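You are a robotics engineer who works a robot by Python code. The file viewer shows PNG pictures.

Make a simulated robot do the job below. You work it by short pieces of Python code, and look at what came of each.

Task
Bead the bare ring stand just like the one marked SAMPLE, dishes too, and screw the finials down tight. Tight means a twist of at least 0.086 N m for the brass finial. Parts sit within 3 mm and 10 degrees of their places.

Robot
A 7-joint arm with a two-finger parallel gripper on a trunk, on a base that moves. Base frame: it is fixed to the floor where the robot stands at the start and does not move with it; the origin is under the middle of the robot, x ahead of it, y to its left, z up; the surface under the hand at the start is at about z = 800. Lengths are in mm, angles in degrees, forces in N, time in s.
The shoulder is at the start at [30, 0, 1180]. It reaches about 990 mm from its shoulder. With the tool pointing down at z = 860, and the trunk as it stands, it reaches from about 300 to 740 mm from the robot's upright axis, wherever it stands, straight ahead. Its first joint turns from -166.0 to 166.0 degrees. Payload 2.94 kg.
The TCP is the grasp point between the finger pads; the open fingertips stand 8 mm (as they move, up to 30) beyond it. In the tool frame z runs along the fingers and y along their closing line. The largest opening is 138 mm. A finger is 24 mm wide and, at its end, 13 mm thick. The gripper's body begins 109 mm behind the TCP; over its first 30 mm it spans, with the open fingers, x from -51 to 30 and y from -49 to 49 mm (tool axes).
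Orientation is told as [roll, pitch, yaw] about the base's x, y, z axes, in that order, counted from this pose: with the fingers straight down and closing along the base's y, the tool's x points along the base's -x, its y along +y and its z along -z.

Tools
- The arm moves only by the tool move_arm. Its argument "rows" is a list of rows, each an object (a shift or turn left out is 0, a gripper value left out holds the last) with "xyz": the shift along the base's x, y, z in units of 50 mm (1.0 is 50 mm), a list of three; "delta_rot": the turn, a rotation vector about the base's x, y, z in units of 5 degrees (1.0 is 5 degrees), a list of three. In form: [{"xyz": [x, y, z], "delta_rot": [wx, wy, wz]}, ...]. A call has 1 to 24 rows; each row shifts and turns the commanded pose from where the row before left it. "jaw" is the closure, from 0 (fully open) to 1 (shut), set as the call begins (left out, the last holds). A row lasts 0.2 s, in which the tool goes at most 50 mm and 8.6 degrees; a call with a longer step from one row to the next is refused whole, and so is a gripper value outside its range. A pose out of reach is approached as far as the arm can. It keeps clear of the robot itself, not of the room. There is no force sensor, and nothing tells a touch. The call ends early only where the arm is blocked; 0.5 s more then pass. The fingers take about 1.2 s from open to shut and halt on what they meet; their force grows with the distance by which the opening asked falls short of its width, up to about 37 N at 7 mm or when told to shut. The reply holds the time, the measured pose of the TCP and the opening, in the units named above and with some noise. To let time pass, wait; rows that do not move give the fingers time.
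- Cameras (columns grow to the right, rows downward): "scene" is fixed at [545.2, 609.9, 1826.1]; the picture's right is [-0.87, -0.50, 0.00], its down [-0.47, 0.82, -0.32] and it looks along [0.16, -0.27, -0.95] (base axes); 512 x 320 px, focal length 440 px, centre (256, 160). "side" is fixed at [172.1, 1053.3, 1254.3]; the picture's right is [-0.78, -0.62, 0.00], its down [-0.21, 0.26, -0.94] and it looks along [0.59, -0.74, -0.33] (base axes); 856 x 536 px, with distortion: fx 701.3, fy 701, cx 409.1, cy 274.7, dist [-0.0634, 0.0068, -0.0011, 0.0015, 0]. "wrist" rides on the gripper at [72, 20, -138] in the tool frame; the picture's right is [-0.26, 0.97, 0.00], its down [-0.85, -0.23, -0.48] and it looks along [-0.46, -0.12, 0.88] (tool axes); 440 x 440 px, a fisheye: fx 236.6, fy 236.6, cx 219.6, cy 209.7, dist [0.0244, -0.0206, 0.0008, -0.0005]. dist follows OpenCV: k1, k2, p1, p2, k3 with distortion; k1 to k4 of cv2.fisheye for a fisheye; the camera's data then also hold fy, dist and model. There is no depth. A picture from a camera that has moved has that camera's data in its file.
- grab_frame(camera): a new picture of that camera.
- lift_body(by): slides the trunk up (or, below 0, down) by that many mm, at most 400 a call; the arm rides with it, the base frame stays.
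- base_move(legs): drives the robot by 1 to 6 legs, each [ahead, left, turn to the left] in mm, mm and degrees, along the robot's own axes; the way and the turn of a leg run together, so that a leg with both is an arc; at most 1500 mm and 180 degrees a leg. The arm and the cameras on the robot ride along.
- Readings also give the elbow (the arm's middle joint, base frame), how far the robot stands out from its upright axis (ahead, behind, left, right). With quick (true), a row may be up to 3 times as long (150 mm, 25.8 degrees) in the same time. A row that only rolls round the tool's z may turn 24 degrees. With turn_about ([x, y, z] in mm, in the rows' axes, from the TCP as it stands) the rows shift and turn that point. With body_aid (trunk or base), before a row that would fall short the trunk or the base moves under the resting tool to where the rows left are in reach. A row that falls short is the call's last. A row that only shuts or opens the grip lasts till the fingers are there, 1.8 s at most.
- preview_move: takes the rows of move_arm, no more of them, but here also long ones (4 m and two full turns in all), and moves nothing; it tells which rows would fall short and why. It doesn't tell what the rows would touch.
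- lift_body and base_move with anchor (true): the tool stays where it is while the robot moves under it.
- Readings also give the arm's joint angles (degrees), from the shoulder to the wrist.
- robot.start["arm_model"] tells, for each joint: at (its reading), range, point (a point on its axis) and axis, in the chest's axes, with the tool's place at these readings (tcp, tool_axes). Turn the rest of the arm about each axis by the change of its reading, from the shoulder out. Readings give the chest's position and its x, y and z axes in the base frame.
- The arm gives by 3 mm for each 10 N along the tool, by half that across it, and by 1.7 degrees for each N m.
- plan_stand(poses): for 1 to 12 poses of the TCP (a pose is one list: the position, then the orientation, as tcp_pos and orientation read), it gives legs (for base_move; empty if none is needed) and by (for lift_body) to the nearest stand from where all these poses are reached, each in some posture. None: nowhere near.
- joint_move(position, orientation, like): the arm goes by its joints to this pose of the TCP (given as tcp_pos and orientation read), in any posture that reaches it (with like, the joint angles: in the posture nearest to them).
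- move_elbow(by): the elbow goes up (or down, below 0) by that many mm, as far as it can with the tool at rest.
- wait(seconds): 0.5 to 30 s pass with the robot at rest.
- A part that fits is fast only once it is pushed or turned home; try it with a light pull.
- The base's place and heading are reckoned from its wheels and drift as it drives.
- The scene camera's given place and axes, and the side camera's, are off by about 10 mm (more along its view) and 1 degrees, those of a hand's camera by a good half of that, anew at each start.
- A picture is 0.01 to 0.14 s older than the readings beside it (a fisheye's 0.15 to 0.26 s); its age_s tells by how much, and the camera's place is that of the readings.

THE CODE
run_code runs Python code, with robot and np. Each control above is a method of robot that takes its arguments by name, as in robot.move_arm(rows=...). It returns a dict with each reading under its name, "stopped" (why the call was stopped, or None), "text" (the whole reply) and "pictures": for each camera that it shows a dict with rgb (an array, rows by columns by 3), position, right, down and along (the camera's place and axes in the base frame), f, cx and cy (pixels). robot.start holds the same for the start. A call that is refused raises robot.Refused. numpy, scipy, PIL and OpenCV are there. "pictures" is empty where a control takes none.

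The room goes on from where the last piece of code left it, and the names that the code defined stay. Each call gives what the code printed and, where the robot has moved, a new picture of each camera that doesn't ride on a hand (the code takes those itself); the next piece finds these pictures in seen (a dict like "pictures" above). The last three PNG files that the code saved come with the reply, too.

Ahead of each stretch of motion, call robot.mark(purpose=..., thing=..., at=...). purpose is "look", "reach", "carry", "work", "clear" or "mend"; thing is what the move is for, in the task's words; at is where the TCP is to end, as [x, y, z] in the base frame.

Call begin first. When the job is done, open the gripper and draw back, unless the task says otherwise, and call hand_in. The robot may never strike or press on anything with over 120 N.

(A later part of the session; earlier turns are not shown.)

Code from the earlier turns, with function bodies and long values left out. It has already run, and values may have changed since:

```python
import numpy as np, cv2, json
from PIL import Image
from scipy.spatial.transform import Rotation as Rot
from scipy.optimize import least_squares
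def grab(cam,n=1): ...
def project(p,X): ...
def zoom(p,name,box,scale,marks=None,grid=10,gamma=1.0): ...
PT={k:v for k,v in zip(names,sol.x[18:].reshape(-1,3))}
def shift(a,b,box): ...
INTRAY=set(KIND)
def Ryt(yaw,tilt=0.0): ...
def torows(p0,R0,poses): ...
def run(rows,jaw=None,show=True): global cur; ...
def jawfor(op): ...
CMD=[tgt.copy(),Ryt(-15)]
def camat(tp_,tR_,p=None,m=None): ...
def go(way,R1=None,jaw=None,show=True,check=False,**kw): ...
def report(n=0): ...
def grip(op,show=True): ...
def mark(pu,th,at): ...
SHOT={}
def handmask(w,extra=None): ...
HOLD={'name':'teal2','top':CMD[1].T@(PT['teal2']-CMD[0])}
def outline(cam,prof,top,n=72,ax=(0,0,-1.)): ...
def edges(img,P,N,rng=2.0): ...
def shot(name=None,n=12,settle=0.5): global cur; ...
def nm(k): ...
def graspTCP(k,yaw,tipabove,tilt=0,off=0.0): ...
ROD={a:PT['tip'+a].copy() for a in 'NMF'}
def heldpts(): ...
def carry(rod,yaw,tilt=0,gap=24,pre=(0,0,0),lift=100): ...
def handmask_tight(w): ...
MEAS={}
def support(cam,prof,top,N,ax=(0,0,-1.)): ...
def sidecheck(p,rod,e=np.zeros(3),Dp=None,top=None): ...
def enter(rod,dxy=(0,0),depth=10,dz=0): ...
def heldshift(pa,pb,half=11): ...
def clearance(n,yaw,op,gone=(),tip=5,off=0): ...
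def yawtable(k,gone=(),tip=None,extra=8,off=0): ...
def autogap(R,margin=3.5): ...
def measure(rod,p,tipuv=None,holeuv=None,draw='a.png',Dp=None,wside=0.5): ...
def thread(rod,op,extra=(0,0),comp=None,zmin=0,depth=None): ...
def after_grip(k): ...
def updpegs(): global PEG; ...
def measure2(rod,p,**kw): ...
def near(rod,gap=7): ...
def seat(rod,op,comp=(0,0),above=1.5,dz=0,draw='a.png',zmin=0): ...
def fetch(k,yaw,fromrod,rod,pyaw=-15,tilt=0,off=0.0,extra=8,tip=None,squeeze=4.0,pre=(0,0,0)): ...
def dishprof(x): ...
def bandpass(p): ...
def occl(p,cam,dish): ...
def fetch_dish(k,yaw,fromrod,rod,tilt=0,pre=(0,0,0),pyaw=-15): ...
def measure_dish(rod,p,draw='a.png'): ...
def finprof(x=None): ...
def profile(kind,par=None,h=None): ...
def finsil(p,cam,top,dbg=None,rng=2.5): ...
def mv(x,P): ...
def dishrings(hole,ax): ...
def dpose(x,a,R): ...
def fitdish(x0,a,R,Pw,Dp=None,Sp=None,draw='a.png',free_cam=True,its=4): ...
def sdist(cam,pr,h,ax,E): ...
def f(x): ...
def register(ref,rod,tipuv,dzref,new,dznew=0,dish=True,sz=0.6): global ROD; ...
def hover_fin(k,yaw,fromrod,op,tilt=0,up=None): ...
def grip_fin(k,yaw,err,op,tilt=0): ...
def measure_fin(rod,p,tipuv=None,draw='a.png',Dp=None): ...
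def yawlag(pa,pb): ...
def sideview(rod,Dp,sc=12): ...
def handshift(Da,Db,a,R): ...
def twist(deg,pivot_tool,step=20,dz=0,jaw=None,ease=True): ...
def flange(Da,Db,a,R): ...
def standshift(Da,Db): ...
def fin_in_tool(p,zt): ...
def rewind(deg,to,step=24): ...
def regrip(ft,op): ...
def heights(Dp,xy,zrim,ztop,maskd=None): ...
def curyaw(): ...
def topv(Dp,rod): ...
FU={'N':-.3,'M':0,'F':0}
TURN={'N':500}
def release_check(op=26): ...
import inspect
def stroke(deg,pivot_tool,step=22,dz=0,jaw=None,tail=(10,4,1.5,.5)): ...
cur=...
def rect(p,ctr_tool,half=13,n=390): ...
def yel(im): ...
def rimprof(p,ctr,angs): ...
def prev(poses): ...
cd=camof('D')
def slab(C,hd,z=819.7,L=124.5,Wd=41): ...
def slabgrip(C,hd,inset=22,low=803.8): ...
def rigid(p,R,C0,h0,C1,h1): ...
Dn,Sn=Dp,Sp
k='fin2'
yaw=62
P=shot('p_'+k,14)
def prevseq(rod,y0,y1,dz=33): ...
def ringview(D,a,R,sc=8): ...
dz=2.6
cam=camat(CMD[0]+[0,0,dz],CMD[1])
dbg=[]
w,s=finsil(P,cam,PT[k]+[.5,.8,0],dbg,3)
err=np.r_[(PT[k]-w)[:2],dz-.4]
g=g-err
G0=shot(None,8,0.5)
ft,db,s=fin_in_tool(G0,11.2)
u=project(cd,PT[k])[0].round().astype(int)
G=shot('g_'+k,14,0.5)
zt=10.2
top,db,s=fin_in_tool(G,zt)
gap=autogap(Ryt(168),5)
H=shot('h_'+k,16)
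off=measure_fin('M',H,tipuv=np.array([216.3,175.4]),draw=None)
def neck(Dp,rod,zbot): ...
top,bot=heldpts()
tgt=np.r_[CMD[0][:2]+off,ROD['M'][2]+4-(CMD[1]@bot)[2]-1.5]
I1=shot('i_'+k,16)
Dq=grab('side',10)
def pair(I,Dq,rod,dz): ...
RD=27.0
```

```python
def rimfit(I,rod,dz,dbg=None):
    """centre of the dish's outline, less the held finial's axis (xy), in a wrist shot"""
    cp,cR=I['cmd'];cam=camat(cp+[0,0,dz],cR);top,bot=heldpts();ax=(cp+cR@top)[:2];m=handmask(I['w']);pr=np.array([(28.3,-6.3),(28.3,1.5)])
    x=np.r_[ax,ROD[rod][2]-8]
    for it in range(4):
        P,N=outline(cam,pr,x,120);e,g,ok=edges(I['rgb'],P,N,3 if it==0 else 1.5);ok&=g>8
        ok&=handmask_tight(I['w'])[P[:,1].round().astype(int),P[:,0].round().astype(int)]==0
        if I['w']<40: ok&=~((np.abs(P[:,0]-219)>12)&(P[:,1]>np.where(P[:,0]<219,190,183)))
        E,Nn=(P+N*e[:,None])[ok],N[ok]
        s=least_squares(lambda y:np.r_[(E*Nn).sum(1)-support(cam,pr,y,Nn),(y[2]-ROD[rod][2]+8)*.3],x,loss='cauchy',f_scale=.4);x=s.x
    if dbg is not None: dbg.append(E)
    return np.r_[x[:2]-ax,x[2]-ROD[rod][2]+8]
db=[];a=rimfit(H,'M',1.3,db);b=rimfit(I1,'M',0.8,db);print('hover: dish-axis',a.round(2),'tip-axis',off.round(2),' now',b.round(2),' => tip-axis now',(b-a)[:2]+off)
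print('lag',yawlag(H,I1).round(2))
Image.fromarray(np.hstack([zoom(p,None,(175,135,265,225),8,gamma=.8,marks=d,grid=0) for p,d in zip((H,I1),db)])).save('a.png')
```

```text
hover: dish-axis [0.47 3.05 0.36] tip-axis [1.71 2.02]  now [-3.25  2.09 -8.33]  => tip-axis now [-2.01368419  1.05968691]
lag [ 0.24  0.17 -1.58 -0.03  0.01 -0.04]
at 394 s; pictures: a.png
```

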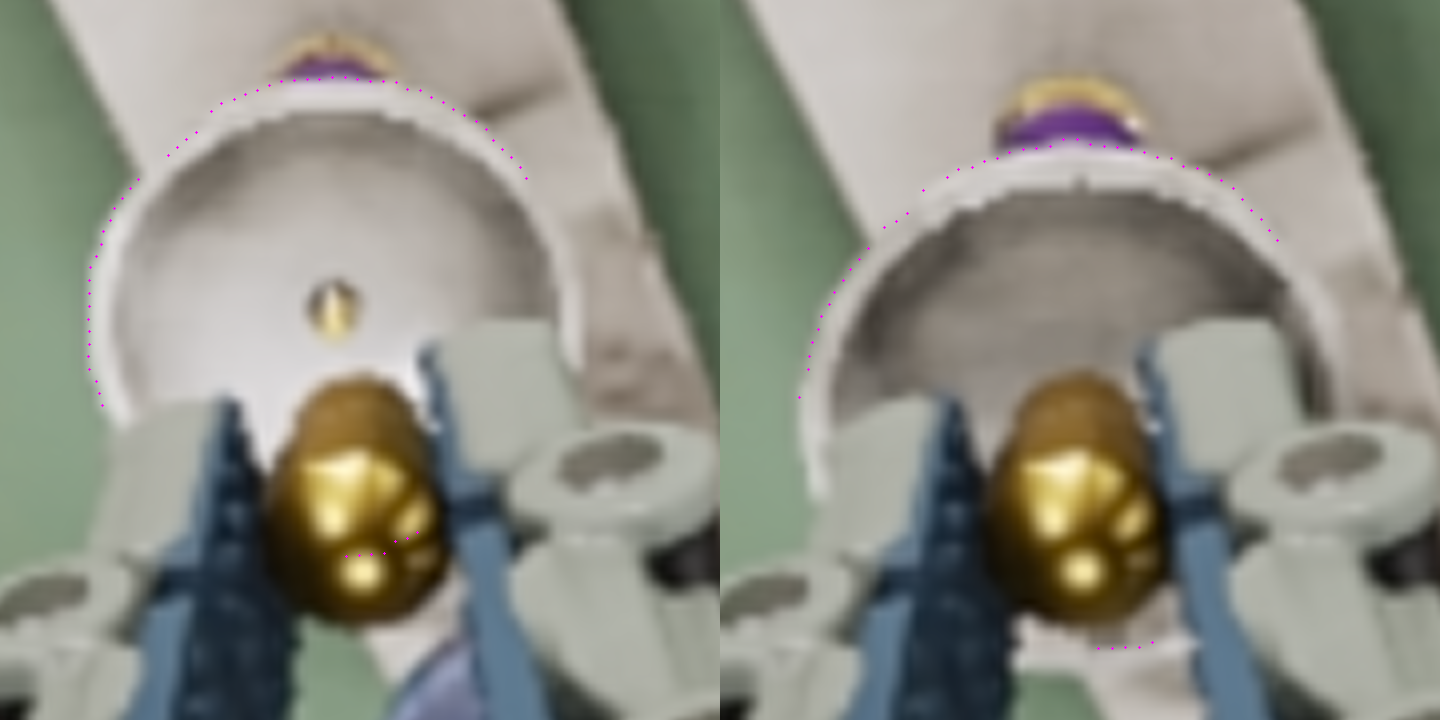

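```python
def rimfit(I,rod,dz,dbg=None):
    """centre of the dish's outline, less the held finial's axis (xy), in a wrist shot"""
    cp,cR=I['cmd'];cam=camat(cp+[0,0,dz],cR);top,bot=heldpts();ax=(cp+cR@top)[:2];pr=np.array([(28.3,-6.3),(28.3,1.5)])
    x=ax.copy();z=ROD[rod][2]-8
    for it in range(4):
        P,N=outline(cam,pr,np.r_[x,z],120);e,g,ok=edges(I['rgb'],P,N,3 if it==0 else 1.5);ok&=g>8
        ok&=(P[:,1]<np.where(P[:,0]<219,186,174))
        E,Nn=(P+N*e[:,None])[ok],N[ok]
        s=least_squares(lambda y:(E*Nn).sum(1)-support(cam,pr,np.r_[y,z],Nn),x,loss='cauchy',f_scale=.4);x=s.x
    if dbg is not None: dbg.append(E)
    return x-ax
a=rimfit(H,'M',1.3)
for dz in(0,-.3,.6): b=rimfit(I1,'M',dz);print('hover: dish-axis',a.round(2),'tip-axis',off.round(2),' now',b.round(2),' => tip-axis now',((b-a)+off).round(2))
print(MEAS['dz'],[ (n,SHOT[n]['cmd'][0].round(1)) for n in ['h_fin1','f1','f2','f3','f4','f5','f6']])
```

```text
hover: dish-axis [0.42 3.1 ] tip-axis [1.71 2.02]  now [-1.46  0.74]  => tip-axis now [-0.17 -0.34]
hover: dish-axis [0.42 3.1 ] tip-axis [1.71 2.02]  now [-1.4   0.71]  => tip-axis now [-0.11 -0.38]
hover: dish-axis [0.42 3.1 ] tip-axis [1.71 2.02]  now [-1.57  0.83]  => tip-axis now [-0.28 -0.26]
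1.1351345939096424 [('h_fin1', array([ 753.1,  589.3, 1017.7])), ('f1', array([752. , 590.4, 981.5])), ('f2', array([752. , 590.4, 978.5])), ('f3', array([753.5, 590.9, 978.5])), ('f4', array([752.1, 589.8, 978.5])), ('f5', array([752.1, 589.8, 978.5])), ('f6', array([751.2, 590. , 979.5]))]
at 394 s; pictures: none, as the robot has not moved
```

```python
tgt=np.r_[CMD[0][:2]+[-.2,-.3],ROD['M'][2]+39.0-7.2]
mark('carry','brass finial',tgt)
go([np.r_[tgt[:2],CMD[0][2]-1.5],tgt],rad=1,v=3,acc=2,v0=1.5,v1=1.5)
I2=shot('s_'+k,16);Dq=grab('side',10);print(cur['tcp_pos'],cur['width'],'lag',yawlag(I1,I2).round(2));print(fin_in_tool(I2,10.2)[0].round(2))
Image.fromarray(pair(I2,Dq,'M',1.5)).save('a.png');DM0=Dq
```

```text
t 395.0 rows 4 cmd [796.7 591.2 989.1] err [-2.6  0.4  2.7] [0.1 0.1 0.2] w 18.0 q [ -32   56  -43   68 -143  -70    1] chest [150.2, 486.7, 1182.0]
[794.1, 591.6, 991.8] 18.0 lag [-0.93  0.27  0.5  -0.02 -0.07  0.02]
[-0.37 -0.14 10.2 ]
at 396 s; pictures: scene, side, a.png
```

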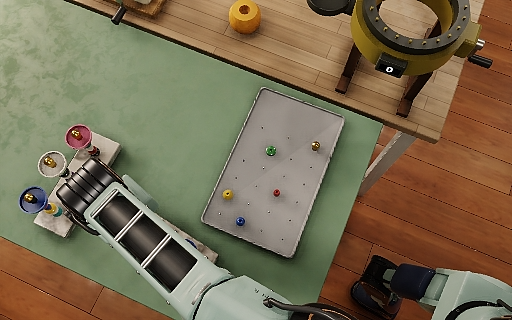

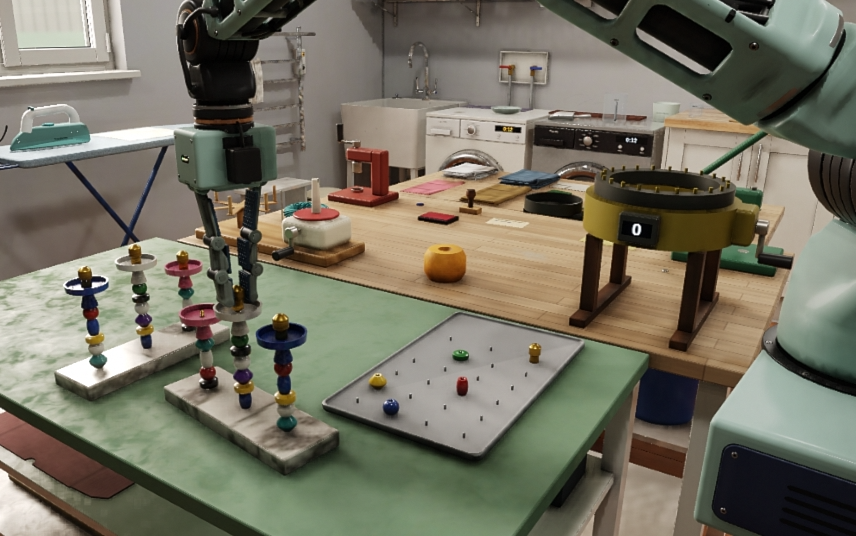

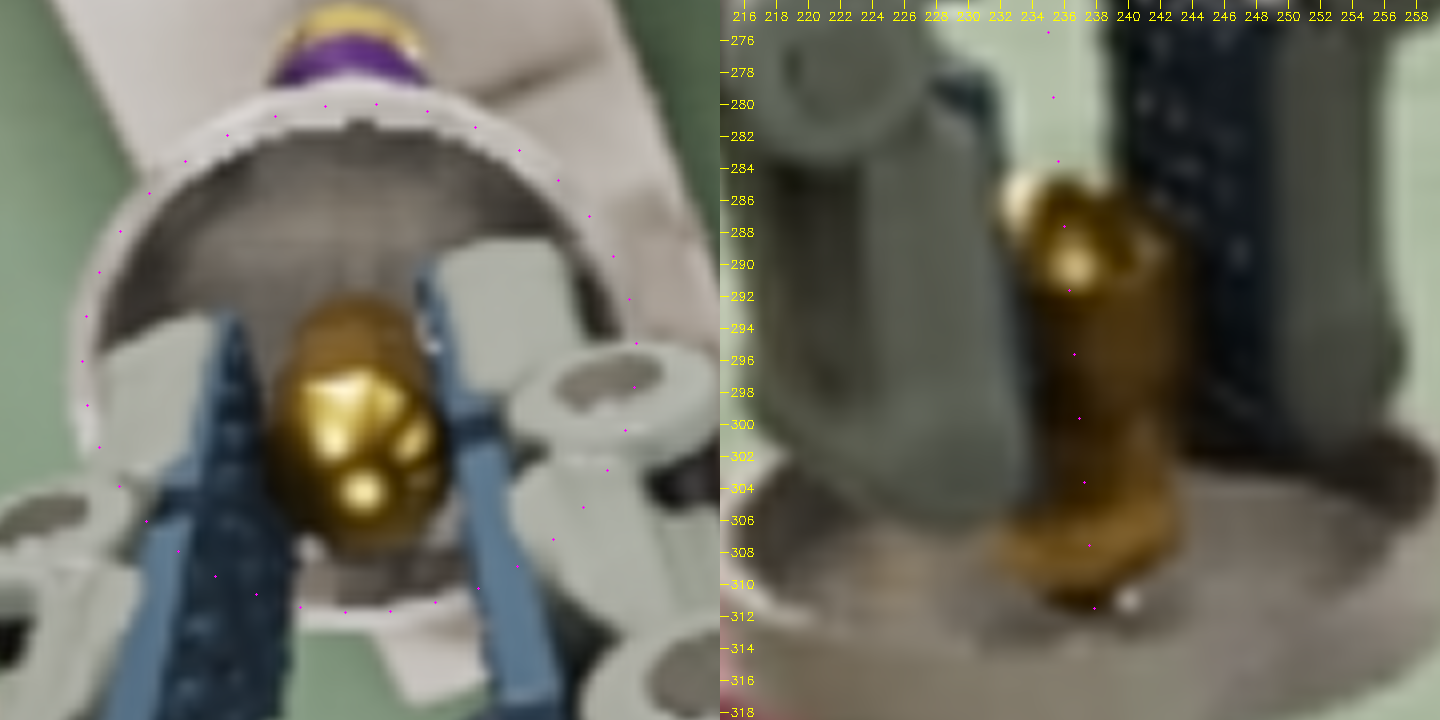

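```python
mark('work','brass finial',CMD[0]-[0,0,2])
def stroke(deg,pivot_tool,step=22,dz=0,jaw=None,tail=(10,3),press=0):
    """clockwise stroke about the upright through a point of the tool; eases out"""
    tail=[t for t in tail if t<abs(deg)/2.2];body=abs(deg)-sum(tail);n=int(np.ceil(body/step+.5)) if body>step else 1
    w=np.r_[.5,np.ones(n-1)] if n>1 else np.ones(1);w=np.r_[w/w.sum()*body,tail];fr=np.cumsum(w)/abs(deg)
    p0=CMD[0]-[0,0,press];c=p0+CMD[1]@np.array(pivot_tool,float);poses=[(p0,CMD[1])] if press else []
    for f_ in fr:
        Rz=Rot.from_euler('z',deg*f_,degrees=True).as_matrix();poses.append((c+Rz@(p0-c)+[0,0,dz*f_],Rz@CMD[1]))
    rows=torows(CMD[0],CMD[1],poses)
    for r_ in rows: r_['xyz']=[0.0 if abs(x)<1e-9 else x for x in r_['xyz']];r_['delta_rot'][0]=r_['delta_rot'][1]=0.0
    r=run(rows,jaw,show=False);CMD[0],CMD[1]=poses[-1][0].copy(),poses[-1][1].copy();report(len(rows))
    if r['stopped']: raise RuntimeError('stopped')
stroke(-158,[-.4,0,25],22,dz=-.3,press=1.8);TURN['M']=158
A=shot(None,10);Dq=grab('side',10);print(cur['tcp_pos'],curyaw(),'stand',shift(Dn['rgb'],Dq['rgb'],(160,370,260,440)))
ft,db,s=fin_in_tool(A,10.2);print(ft.round(2))
Image.fromarray(pair(A,Dq,'M',2.5)).save('a.png')
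```

```text
t 398.0 rows 11 cmd [795.9 591.2 987. ] err [-1.4 -1.7  2.5] [ 0.1 -0.4  0.5] w 18.0 q [ -41   67  -68   68 -120  -79  150] chest [150.4, 486.7, 1182.0]
[794.5, 589.5, 989.5] 10.000000000000036 stand [0.12 0.05]
[ 0.09 -0.03 10.2 ]
at 398 s; pictures: scene, side, a.png
```

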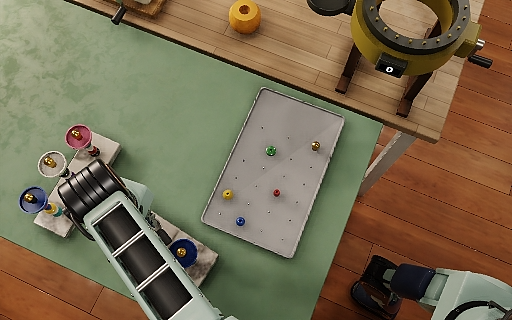

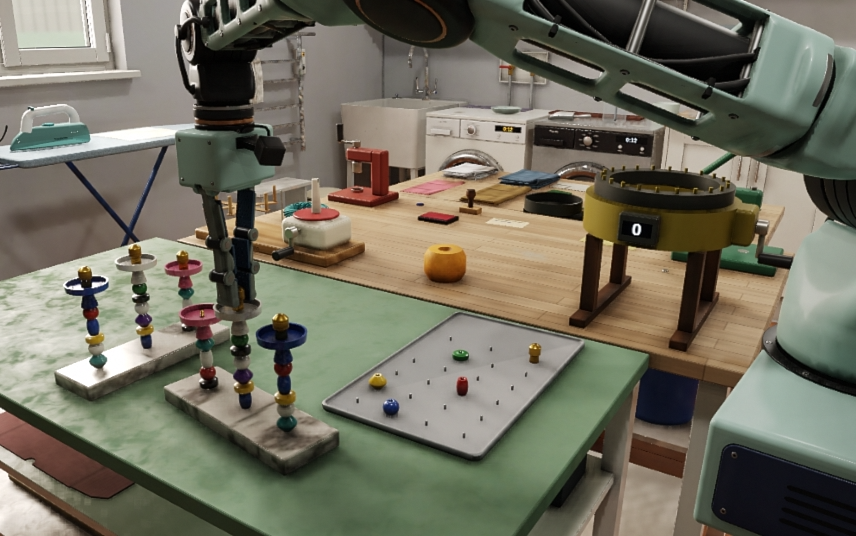

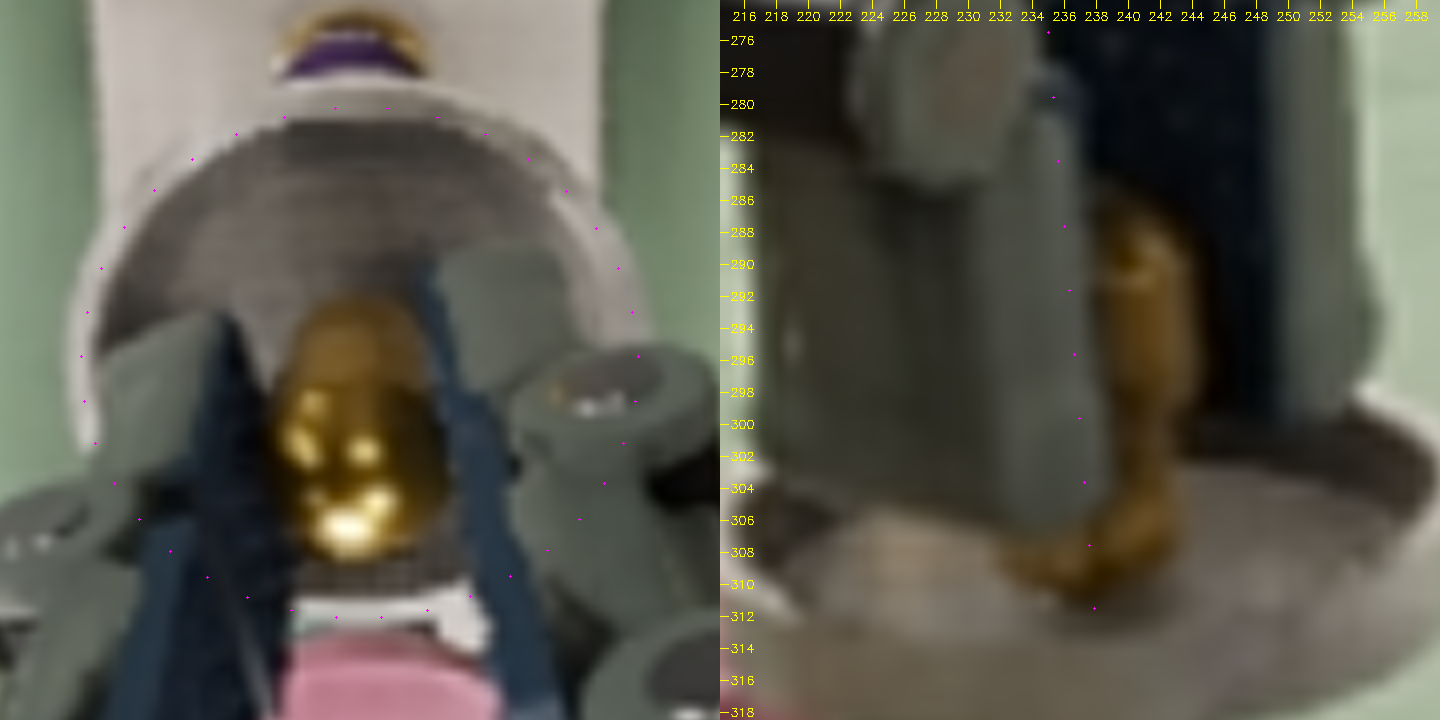

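```python
FU['M']=0;FU['F']=0
def topshift(Da_,Db_,rod):
    u=project(cd,ROD[rod]+[0,0,20])[0].round().astype(int);return shift(Da_['rgb'],Db_['rgb'],(u[0]-5,u[1]-7,u[0]+6,u[1]+7))
def back(rod,deg,to,zt):
    global ft
    mark('work','brass finial',to);grip(26,show=False);rewind(deg,np.array(to,float))
    B=shot(None,10,0.5);Dq=grab('side',12);ft,db,s=fin_in_tool(B,zt)
    print('topv',topv(Dq,rod),'fin in tool',ft.round(2),round(s[1],2),cur['tcp_pos'])
    Image.fromarray(np.hstack([zoom(B,None,(197,182,243,228),11,gamma=.8,marks=db)[:504],sideview(rod,Dq)[:504]])).save('a.png')
    return Dq
DMs=[back('M',325,[796.4,591.2,988.4],10.4)]
```

```text
t 402.6 rows 15 cmd [796.4 591.2 988.4] err [-1.6 -1.5  1.8] [ 0.  -0.1 -0.1] w 25.9 q [ -28   53  -34   68 -151  -67 -161] chest [150.9, 486.4, 1179.4]
topv 23.74 fin in tool [-0.83 -0.13 10.4 ] 0.26 [794.9, 589.5, 990.3]
at 403 s; pictures: scene, side, a.png
```

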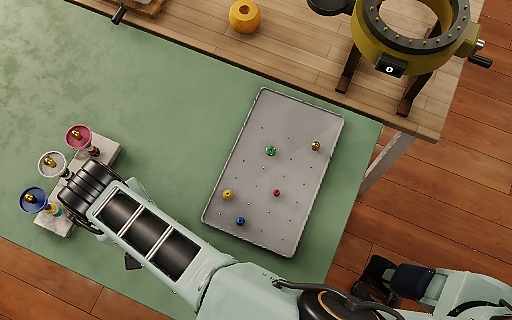

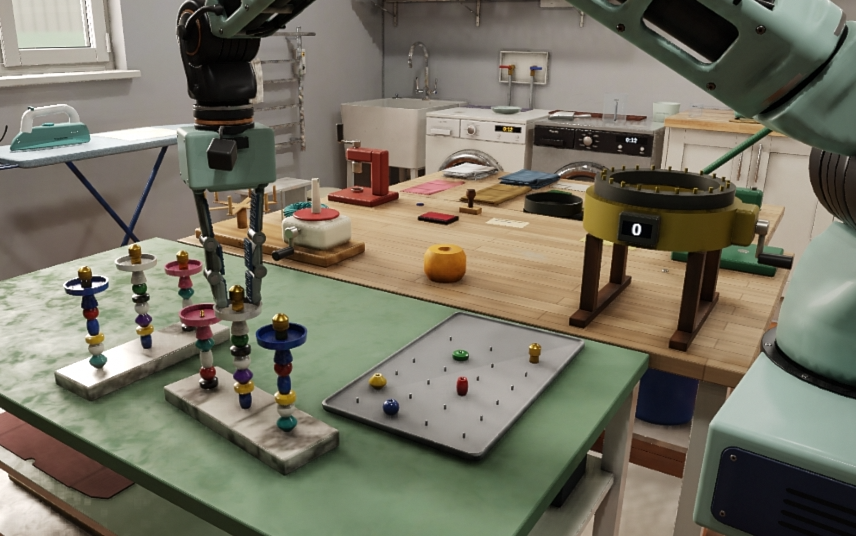

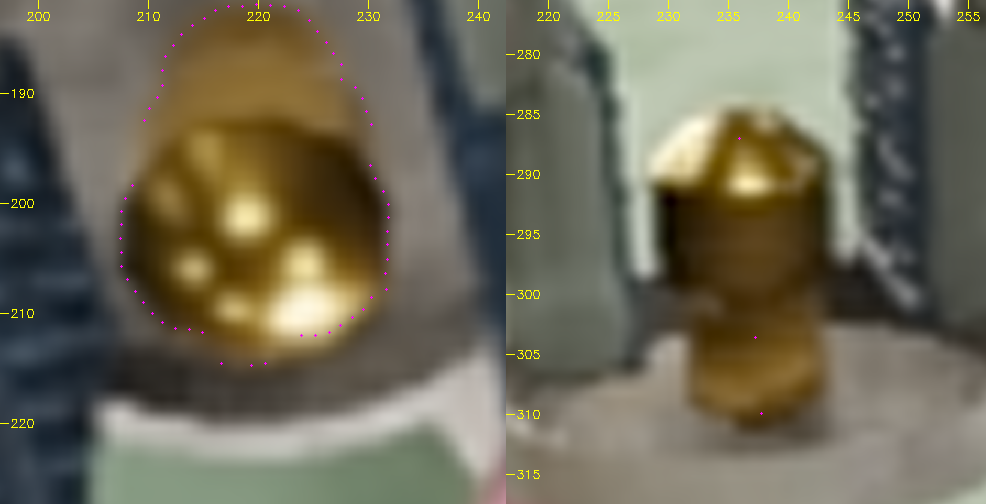

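```python
def cycle(rod,deg,op,zt,home):
    global ft
    mark('work','brass finial',CMD[0]);regrip(np.clip(ft,-2.5,2.5),op);Da_=grab('side',4)
    stroke(-deg,[0,0,25],22.5,dz=-0.6);TURN[rod]+=deg
    Dq=grab('side',4);print('turned',TURN[rod],'stand',shift(Da_['rgb'],Dq['rgb'],(160,370,260,440)).round(2))
    return back(rod,deg,np.r_[home,CMD[0][2]],zt)
for i in range(2):
    home=(CMD[0]+CMD[1]@np.r_[ft[:2],0])[:2];print('home',home.round(1))
    DMs.append(cycle('M',325,15.5,10.4,home));sh=topshift(DMs[-2],DMs[-1],'M');print('sank px',sh)
    if sh[1]<.3: break
```

```text
home [797.1 590.7]
t 404.0 rows 3 cmd [797.1 590.7 988.4] err [-2.4 -0.9  2.2] [ 0.  -0.2  0.1] w 18.2 q [ -28   53  -34   68 -151  -67 -162] chest [150.8, 486.6, 1179.4]
t 407.7 rows 17 cmd [797.1 590.7 987.8] err [-2.5 -0.9  2.8] [ 0.2  0.1 -0.1] w 18.2 q [ -43   73  -78   68 -110  -86  147] chest [150.0, 487.1, 1180.1]
turned 483 stand [-0.08 -0.1 ]
t 412.0 rows 15 cmd [797.1 590.7 987.8] err [-1.3 -0.4  2.3] [0.2 0.1 0.1] w 26.0 q [ -28   54  -34   67 -151  -67 -162] chest [151.3, 484.7, 1182.4]
topv 22.87 fin in tool [ 0.2   0.04 10.4 ] 0.42 [796.1, 590.0, 990.1]
sank px [0.09 0.52]
home [796.9 590.9]
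t 413.4 rows 3 cmd [796.9 590.9 987.8] err [-0.7 -0.6  2.2] [ 0.2  0.1 -0.1] w 17.8 q [ -28   54  -34   67 -151  -67 -161] chest [151.4, 484.7, 1182.4]
t 417.1 rows 17 cmd [796.9 590.9 987.2] err [-1.6 -0.5  2.8] [ 0.3 -0.1 -0.1] w 17.8 q [ -43   73  -78   68 -110  -86  147] chest [150.5, 486.4, 1178.0]
turned 808 stand [-0.08 -0.11]
t 421.1 rows 15 cmd [796.9 590.9 987.2] err [-0.  -1.5  2.9] [ 0.   0.1 -0. ] w 25.9 q [ -28   54  -35   67 -150  -68 -162] chest [151.4, 485.6, 1179.5]
topv 22.5 fin in tool [ 0.23  0.1  10.4 ] 0.31 [796.5, 589.7, 989.8]
sank px [0.03 0.51]
at 422 s; pictures: scene, side, a.png
```

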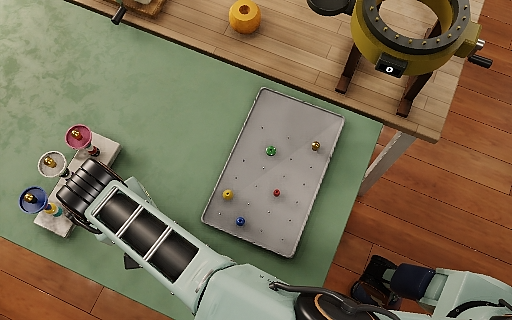

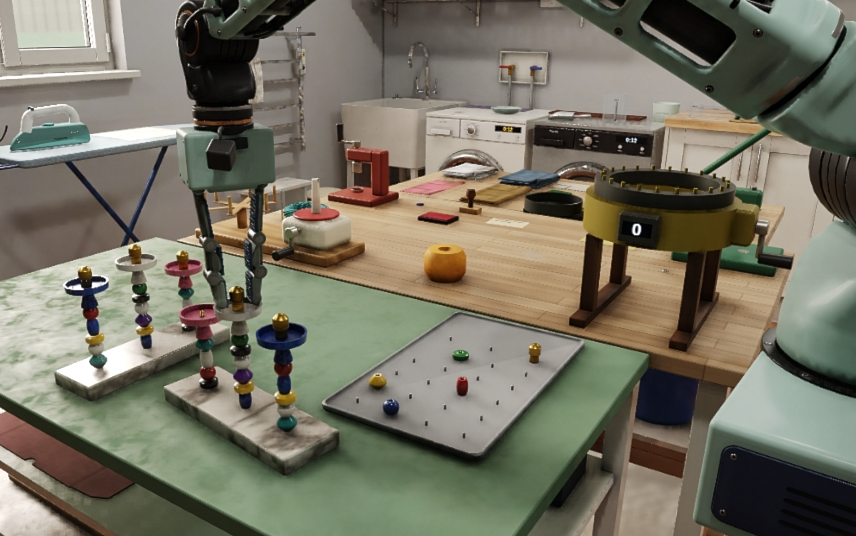

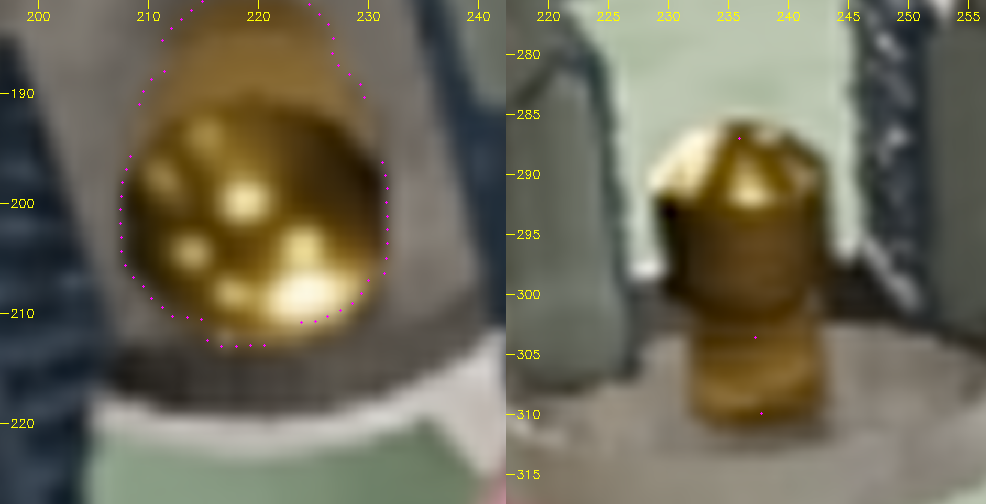

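```python
home=(CMD[0]+CMD[1]@np.r_[ft[:2],0])[:2]
DMs.append(cycle('M',325,16.0,10.4,home));print('sank px',topshift(DMs[-2],DMs[-1],'M'))
```

```text
t 422.5 rows 3 cmd [796.8 591.  987.2] err [-0.9 -0.8  3.1] [-0.1 -0.  -0.1] w 18.0 q [ -29   54  -36   67 -150  -68 -162] chest [151.4, 485.9, 1179.5]
t 426.7 rows 17 cmd [796.8 591.  986.6] err [-1.6 -0.4  3.4] [0.1 0.2 0.1] w 18.0 q [ -43   74  -78   68 -110  -86  147] chest [151.7, 486.9, 1179.5]
turned 1133 stand [-0.1  -0.12]
t 431.7 rows 15 cmd [796.8 591.  986.6] err [-1.1 -0.7  4.1] [0.  0.1 0.1] w 26.4 q [ -29   54  -36   68 -149  -68 -162] chest [151.3, 486.8, 1179.6]
topv 21.5 fin in tool [ 0.3  -0.04 10.4 ] 0.18 [796.2, 590.3, 990.7]
sank px [0.06 0.51]
at 432 s; pictures: scene, side, a.png
```

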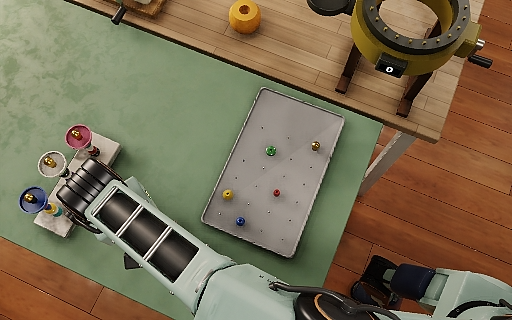

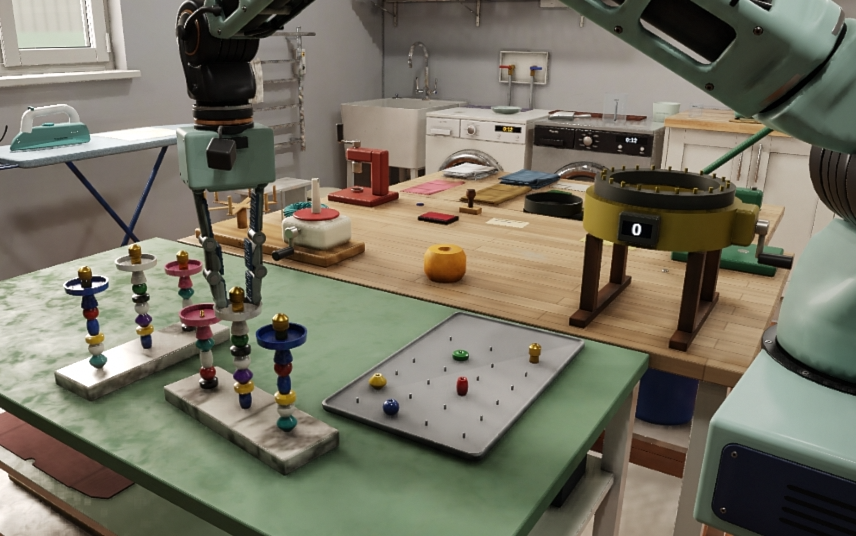

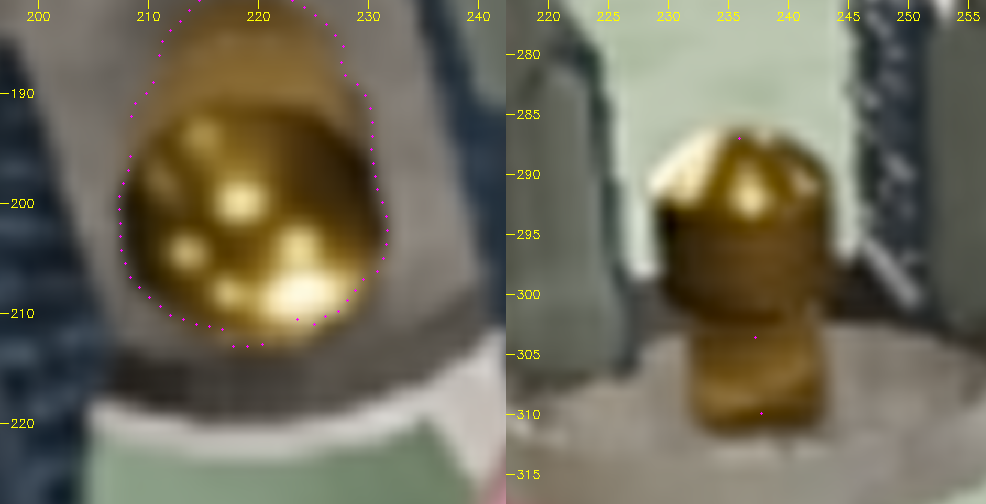

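```python
mark('work','brass finial',CMD[0]);regrip(np.clip(ft,-2.5,2.5),16.0);D1=grab('side',12)
stroke(-288,[0,0,25],22.5,dz=-0.6);TURN['M']+=288
grip(12.5)
As=[shot(None,14)];Ds=[grab('side',12)]
def st(Da_,Db_): return np.r_[shift(Da_['rgb'],Db_['rgb'],(160,372,200,412)),shift(Da_['rgb'],Db_['rgb'],(272,425,344,478))].round(2)
print('stand',st(D1,Ds[0]),cur['width'])
for s_ in (16,14,14):
    stroke(-s_,[0,0,25],8,tail=(2,));TURN['M']+=s_
    As.append(shot(None,14));Ds.append(grab('side',12));lg=yawlag(As[0],As[-1]);ss=st(Ds[0],Ds[-1])
    print(TURN['M'],'lag',lg.round(2),cur['orientation'],round(curyaw(),1),'w',cur['width'],'stand',ss)
    if abs(ss).max()>.5: break
Image.fromarray(np.hstack([zoom(a,None,(204,187,236,219),11,gamma=.7,grid=0) for a in As])).save('a.png')
Image.fromarray(np.hstack([zoom(d,None,(222,280,254,318),11,gamma=.8,grid=0) for d in Ds])).save('b.png')
```

```text
t 433.5 rows 3 cmd [796.5 591.1 986.6] err [-0.3 -0.7  4. ] [ 0.1  0.  -0.1] w 18.1 q [ -29   54  -36   68 -149  -68 -162] chest [151.4, 486.7, 1179.6]
t 436.8 rows 15 cmd [796.5 591.1 986. ] err [-1.1  0.7  3.8] [ 0.1 -0.1 -0.1] w 18.1 q [ -43   72  -76   68 -111  -85  111] chest [151.4, 486.7, 1180.0]
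t 437.3 rows 1 cmd [796.5 591.1 986. ] err [-1.1  0.7  3.7] [ 0.2 -0.1 -0.2] w 18.1 q [ -43   72  -76   68 -111  -85  111] chest [151.3, 486.8, 1180.0]
stand [-0.04 -0.09 -0.44  0.2 ] 18.1
t 438.9 rows 4 cmd [796.5 591.1 986. ] err [-1.1  0.6  3.7] [ 0.3 -0.1 -0.1] w 18.1 q [ -43   73  -78   68 -110  -85  126] chest [151.3, 486.8, 1180.0]
1437 lag [-1.3   0.44 -0.62  0.07 -0.23  0.26] [0.2, -0.2, 30.9] 31.0 w 18.1 stand [ 0.02  0.02  0.03 -0.01]
t 440.4 rows 3 cmd [796.5 591.1 986. ] err [-1.   0.5  3.7] [ 0.3 -0.1  0. ] w 18.1 q [ -43   74  -78   68 -109  -86  140] chest [151.3, 486.8, 1180.0]
1451 lag [-1.61  0.69 -0.62  0.12 -0.35  0.25] [0.1, -0.1, 16.9] 17.0 w 18.1 stand [0.   0.04 0.04 0.02]
t 441.8 rows 3 cmd [796.5 591.1 986. ] err [-1.   0.4  3.6] [ 0.1 -0.1  0.1] w 18.1 q [ -43   74  -79   68 -108  -86  154] chest [151.4, 486.7, 1180.0]
1465 lag [-1.12  0.35 -1.64  0.2  -0.35  0.25] [0.1, -0.1, 2.9] 3.0 w 18.1 stand [ 0.02  0.02  0.02 -0.03]
at 442 s; pictures: scene, side, a.png, b.png
```

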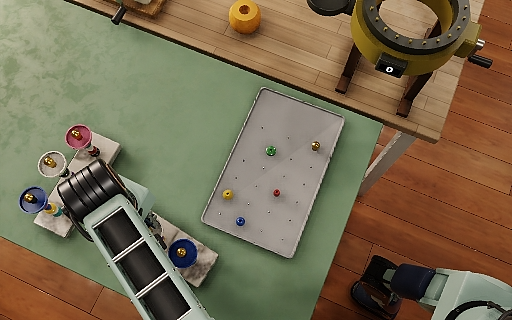

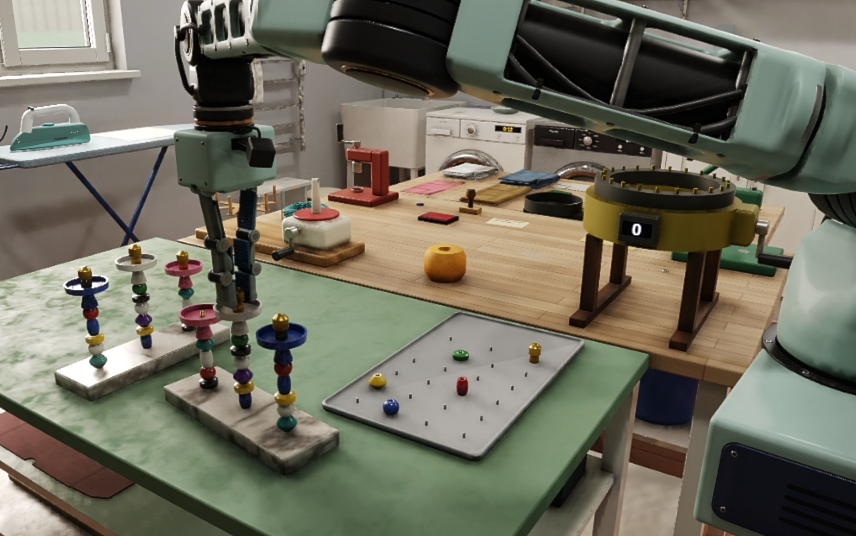

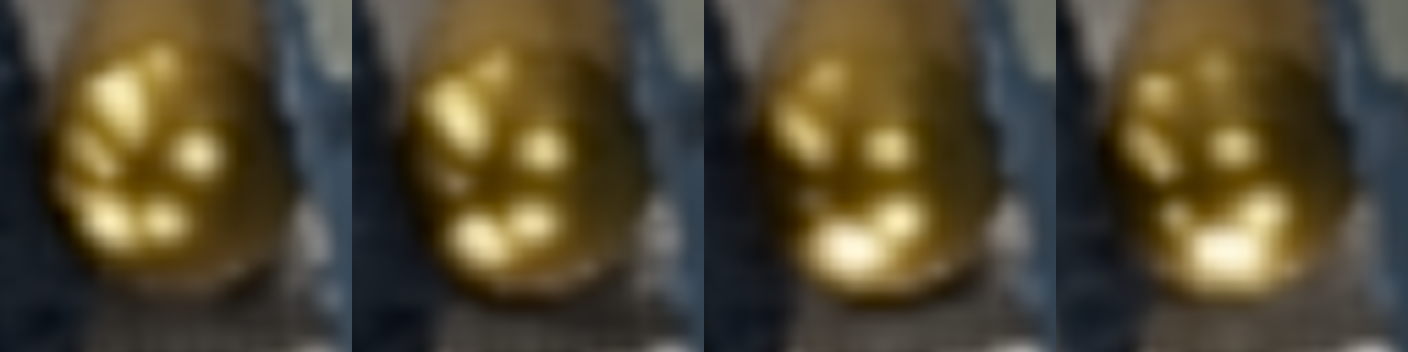

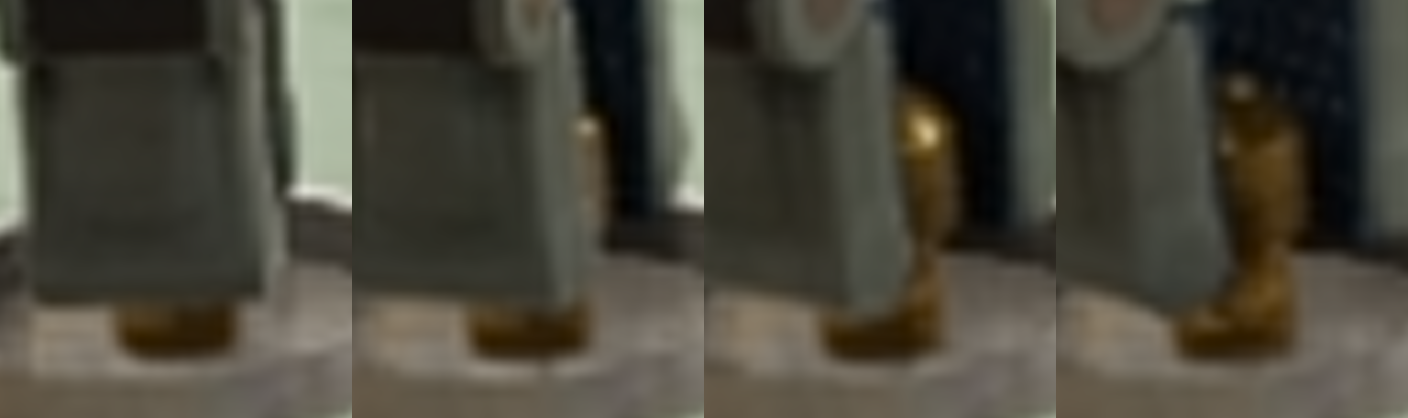

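```python
DMs.append(back('M',332,[796.6,591.1,986.0],10.4));print('sank px',topshift(DMs[-2],DMs[-1],'M'),[topshift(DMs[0],d,'M').round(2) for d in DMs[1:]])
print('dish',shift(DMs[-2]['rgb'],DMs[-1]['rgb'],(214,313,262,326)))
```

```text
t 446.7 rows 15 cmd [796.6 591.1 986. ] err [-1.4  0.6  3.5] [-0.1 -0.3  0.2] w 25.9 q [ -30   54  -37   68 -148  -67 -163] chest [152.5, 486.9, 1180.5]
topv 21.01 fin in tool [ 0.12 -0.37 10.4 ] 0.18 [795.3, 591.8, 989.9]
sank px [0.1  0.48] [array([0.09, 0.52], dtype=float32), array([0.13, 0.98], dtype=float32), array([0.2 , 1.54], dtype=float32), array([0.28, 2.04], dtype=float32)]
dish [-0.05  0.04]
at 447 s; pictures: scene, side, a.png
```

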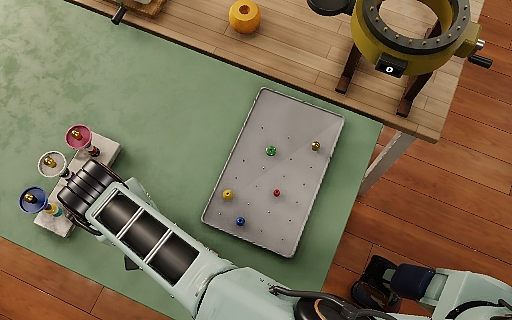

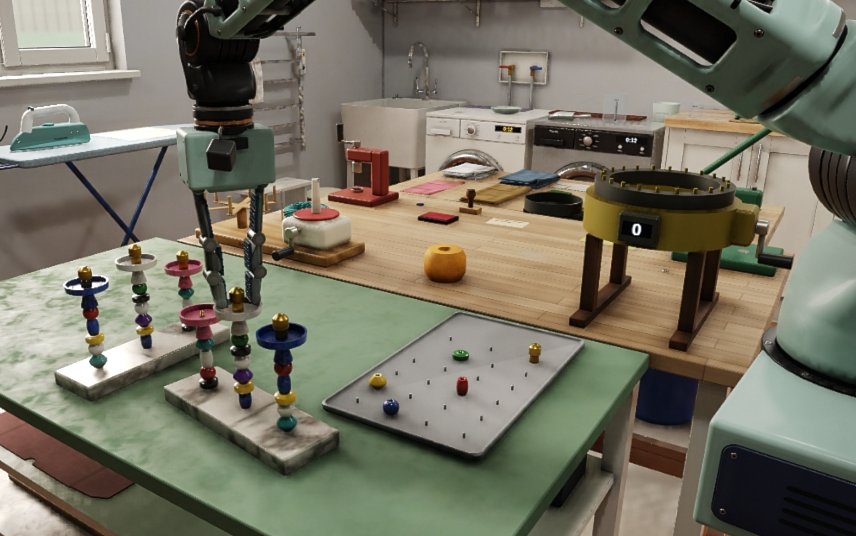

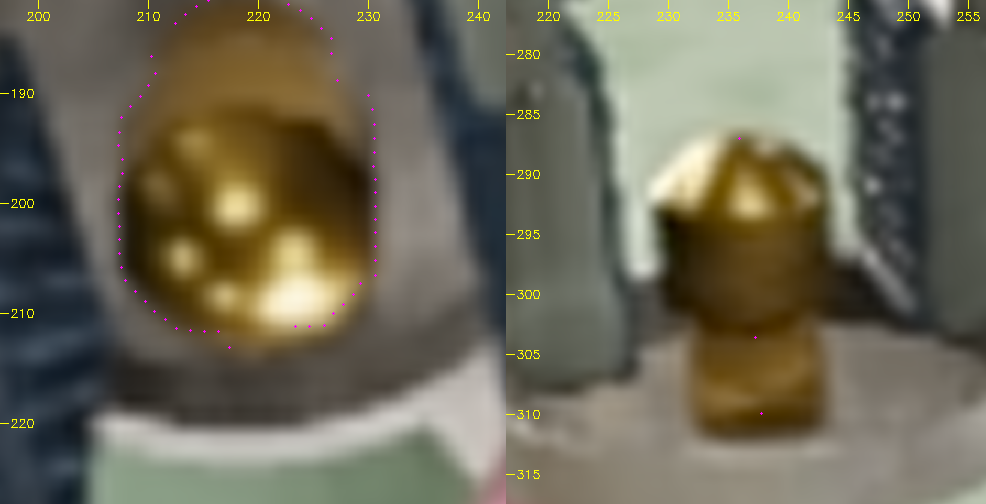

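```python
mark('work','brass finial',CMD[0]);regrip(np.clip(ft,-2.5,2.5),12.5)
As=[shot(None,14)];Ds=[grab('side',14)];print('w',cur['width'])
for s_ in (15,15,15):
    stroke(-s_,[0,0,25],8,tail=(2,));TURN['M']+=s_
    As.append(shot(None,14));Ds.append(grab('side',14));lg=yawlag(As[0],As[-1]);ss=st(Ds[0],Ds[-1])
    print(TURN['M'],'lag',lg.round(2),cur['orientation'],round(curyaw(),1),'w',cur['width'],'stand',ss)
    if abs(ss).max()>.5: break
Image.fromarray(np.hstack([zoom(a,None,(204,187,236,219),11,gamma=.7,grid=0) for a in As])).save('a.png')
Image.fromarray(np.hstack([zoom(d,None,(226,283,246,299),18,gamma=1.2,grid=0) for d in Ds])).save('b.png')
```

```text
t 448.3 rows 3 cmd [796.3 590.8 986. ] err [-1.1  0.7  3.8] [-0.2 -0.2 -0.1] w 17.8 q [ -30   54  -37   68 -148  -67 -163] chest [152.5, 486.7, 1180.5]
w 17.8
t 449.9 rows 4 cmd [796.3 590.8 986. ] err [-1.1  0.7  3.7] [-0.1 -0.  -0.1] w 17.8 q [ -31   55  -40   68 -146  -68 -149] chest [152.5, 486.8, 1180.5]
1480 lag [-4.19  1.94  0.85 -0.19 -0.77  0.36] [-0.1, -0.1, -40.1] -40.0 w 17.8 stand [ 0.06  0.07 -0.01  0.02]
t 451.4 rows 4 cmd [796.3 590.8 986. ] err [-1.1  0.6  3.7] [-0.2 -0.1 -0.1] w 17.8 q [ -32   56  -42   68 -144  -69 -135] chest [152.4, 486.8, 1180.5]
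1495 lag [-0.44  1.48  0.4  -0.21 -0.23 -0.11] [-0.1, -0.1, -55.3] -55.0 w 17.8 stand [ 0.14  0.11 -0.01  0.08]
t 453.6 rows 4 cmd [796.3 590.8 986. ] err [-1.2  0.8  3.5] [ 0.  -0.1 -0.1] w 17.8 q [ -33   57  -45   68 -141  -70 -121] chest [152.8, 486.8, 1180.4]
1510 lag [ 2.19  2.6   0.01 -0.09  0.03 -0.08] [0.1, 0.0, -70.1] -70.0 w 17.8 stand [ 0.13  0.05 -0.1   0.06]
at 454 s; pictures: scene, side, a.png, b.png
```

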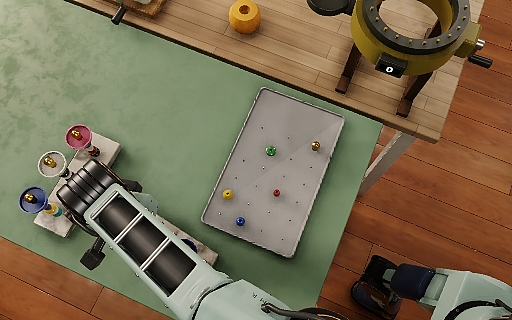

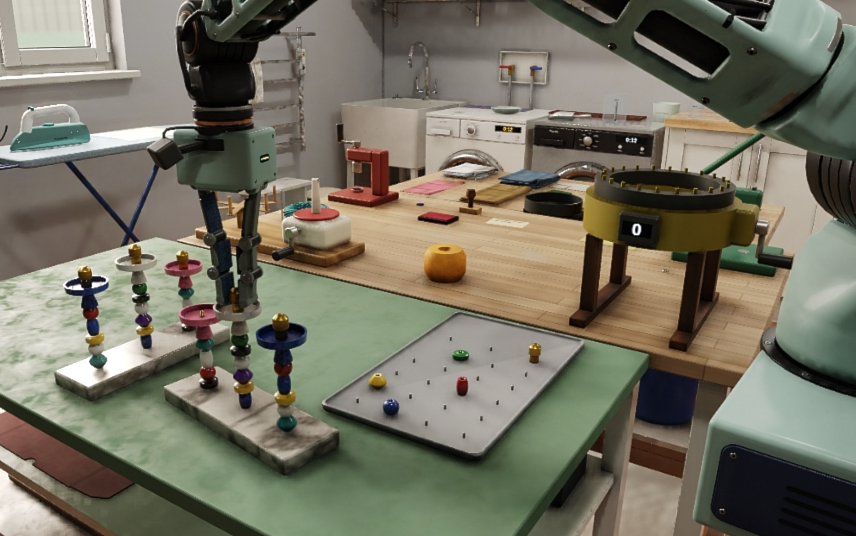

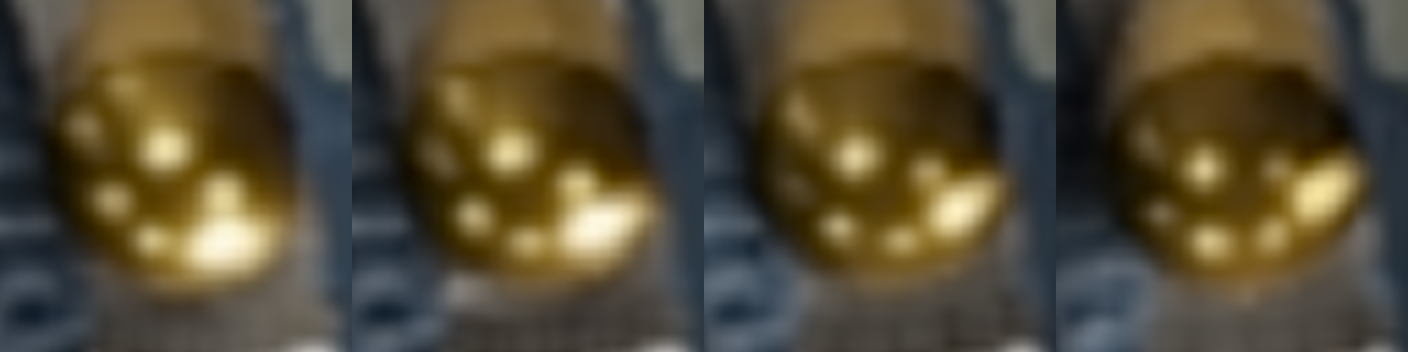

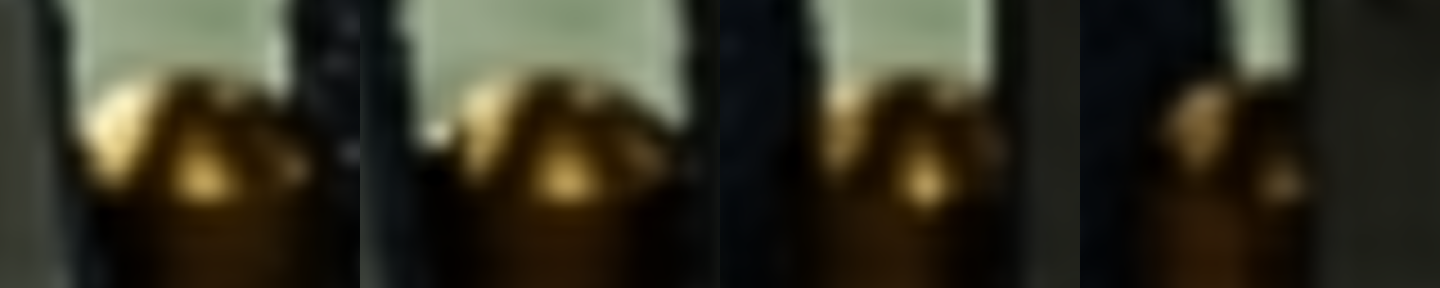

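```python
mark('work','brass finial',CMD[0]);grip(16.0,show=False)
stroke(-135,[0,0,25],22.5,dz=-0.3);TURN['M']+=135
A2=shot(None,14);D2m=grab('side',14);print(curyaw(),cur['width'],'sank',topshift(Ds[0],D2m,'M'),'topv',topv(Ds[0],'M'),topv(D2m,'M'),'stand',st(Ds[0],D2m))
Image.fromarray(np.hstack([zoom(d,None,(222,280,254,318),16,gamma=.8,grid=2) for d in (Ds[0],D2m)])).save('b.png')
```

```text
t 457.3 rows 8 cmd [796.3 590.8 985.7] err [-1.8 -0.8  5.9] [ 0.3  0.1 -0. ] w 17.8 q [ -40   66  -66   68 -122  -79    6] chest [150.9, 486.3, 1181.3]
155.00000000000006 17.8 sank [-0.1   0.21] topv 21.01 21.13 stand [ 0.05 -0.05 -0.42  0.27]
at 458 s; pictures: scene, side, b.png
```

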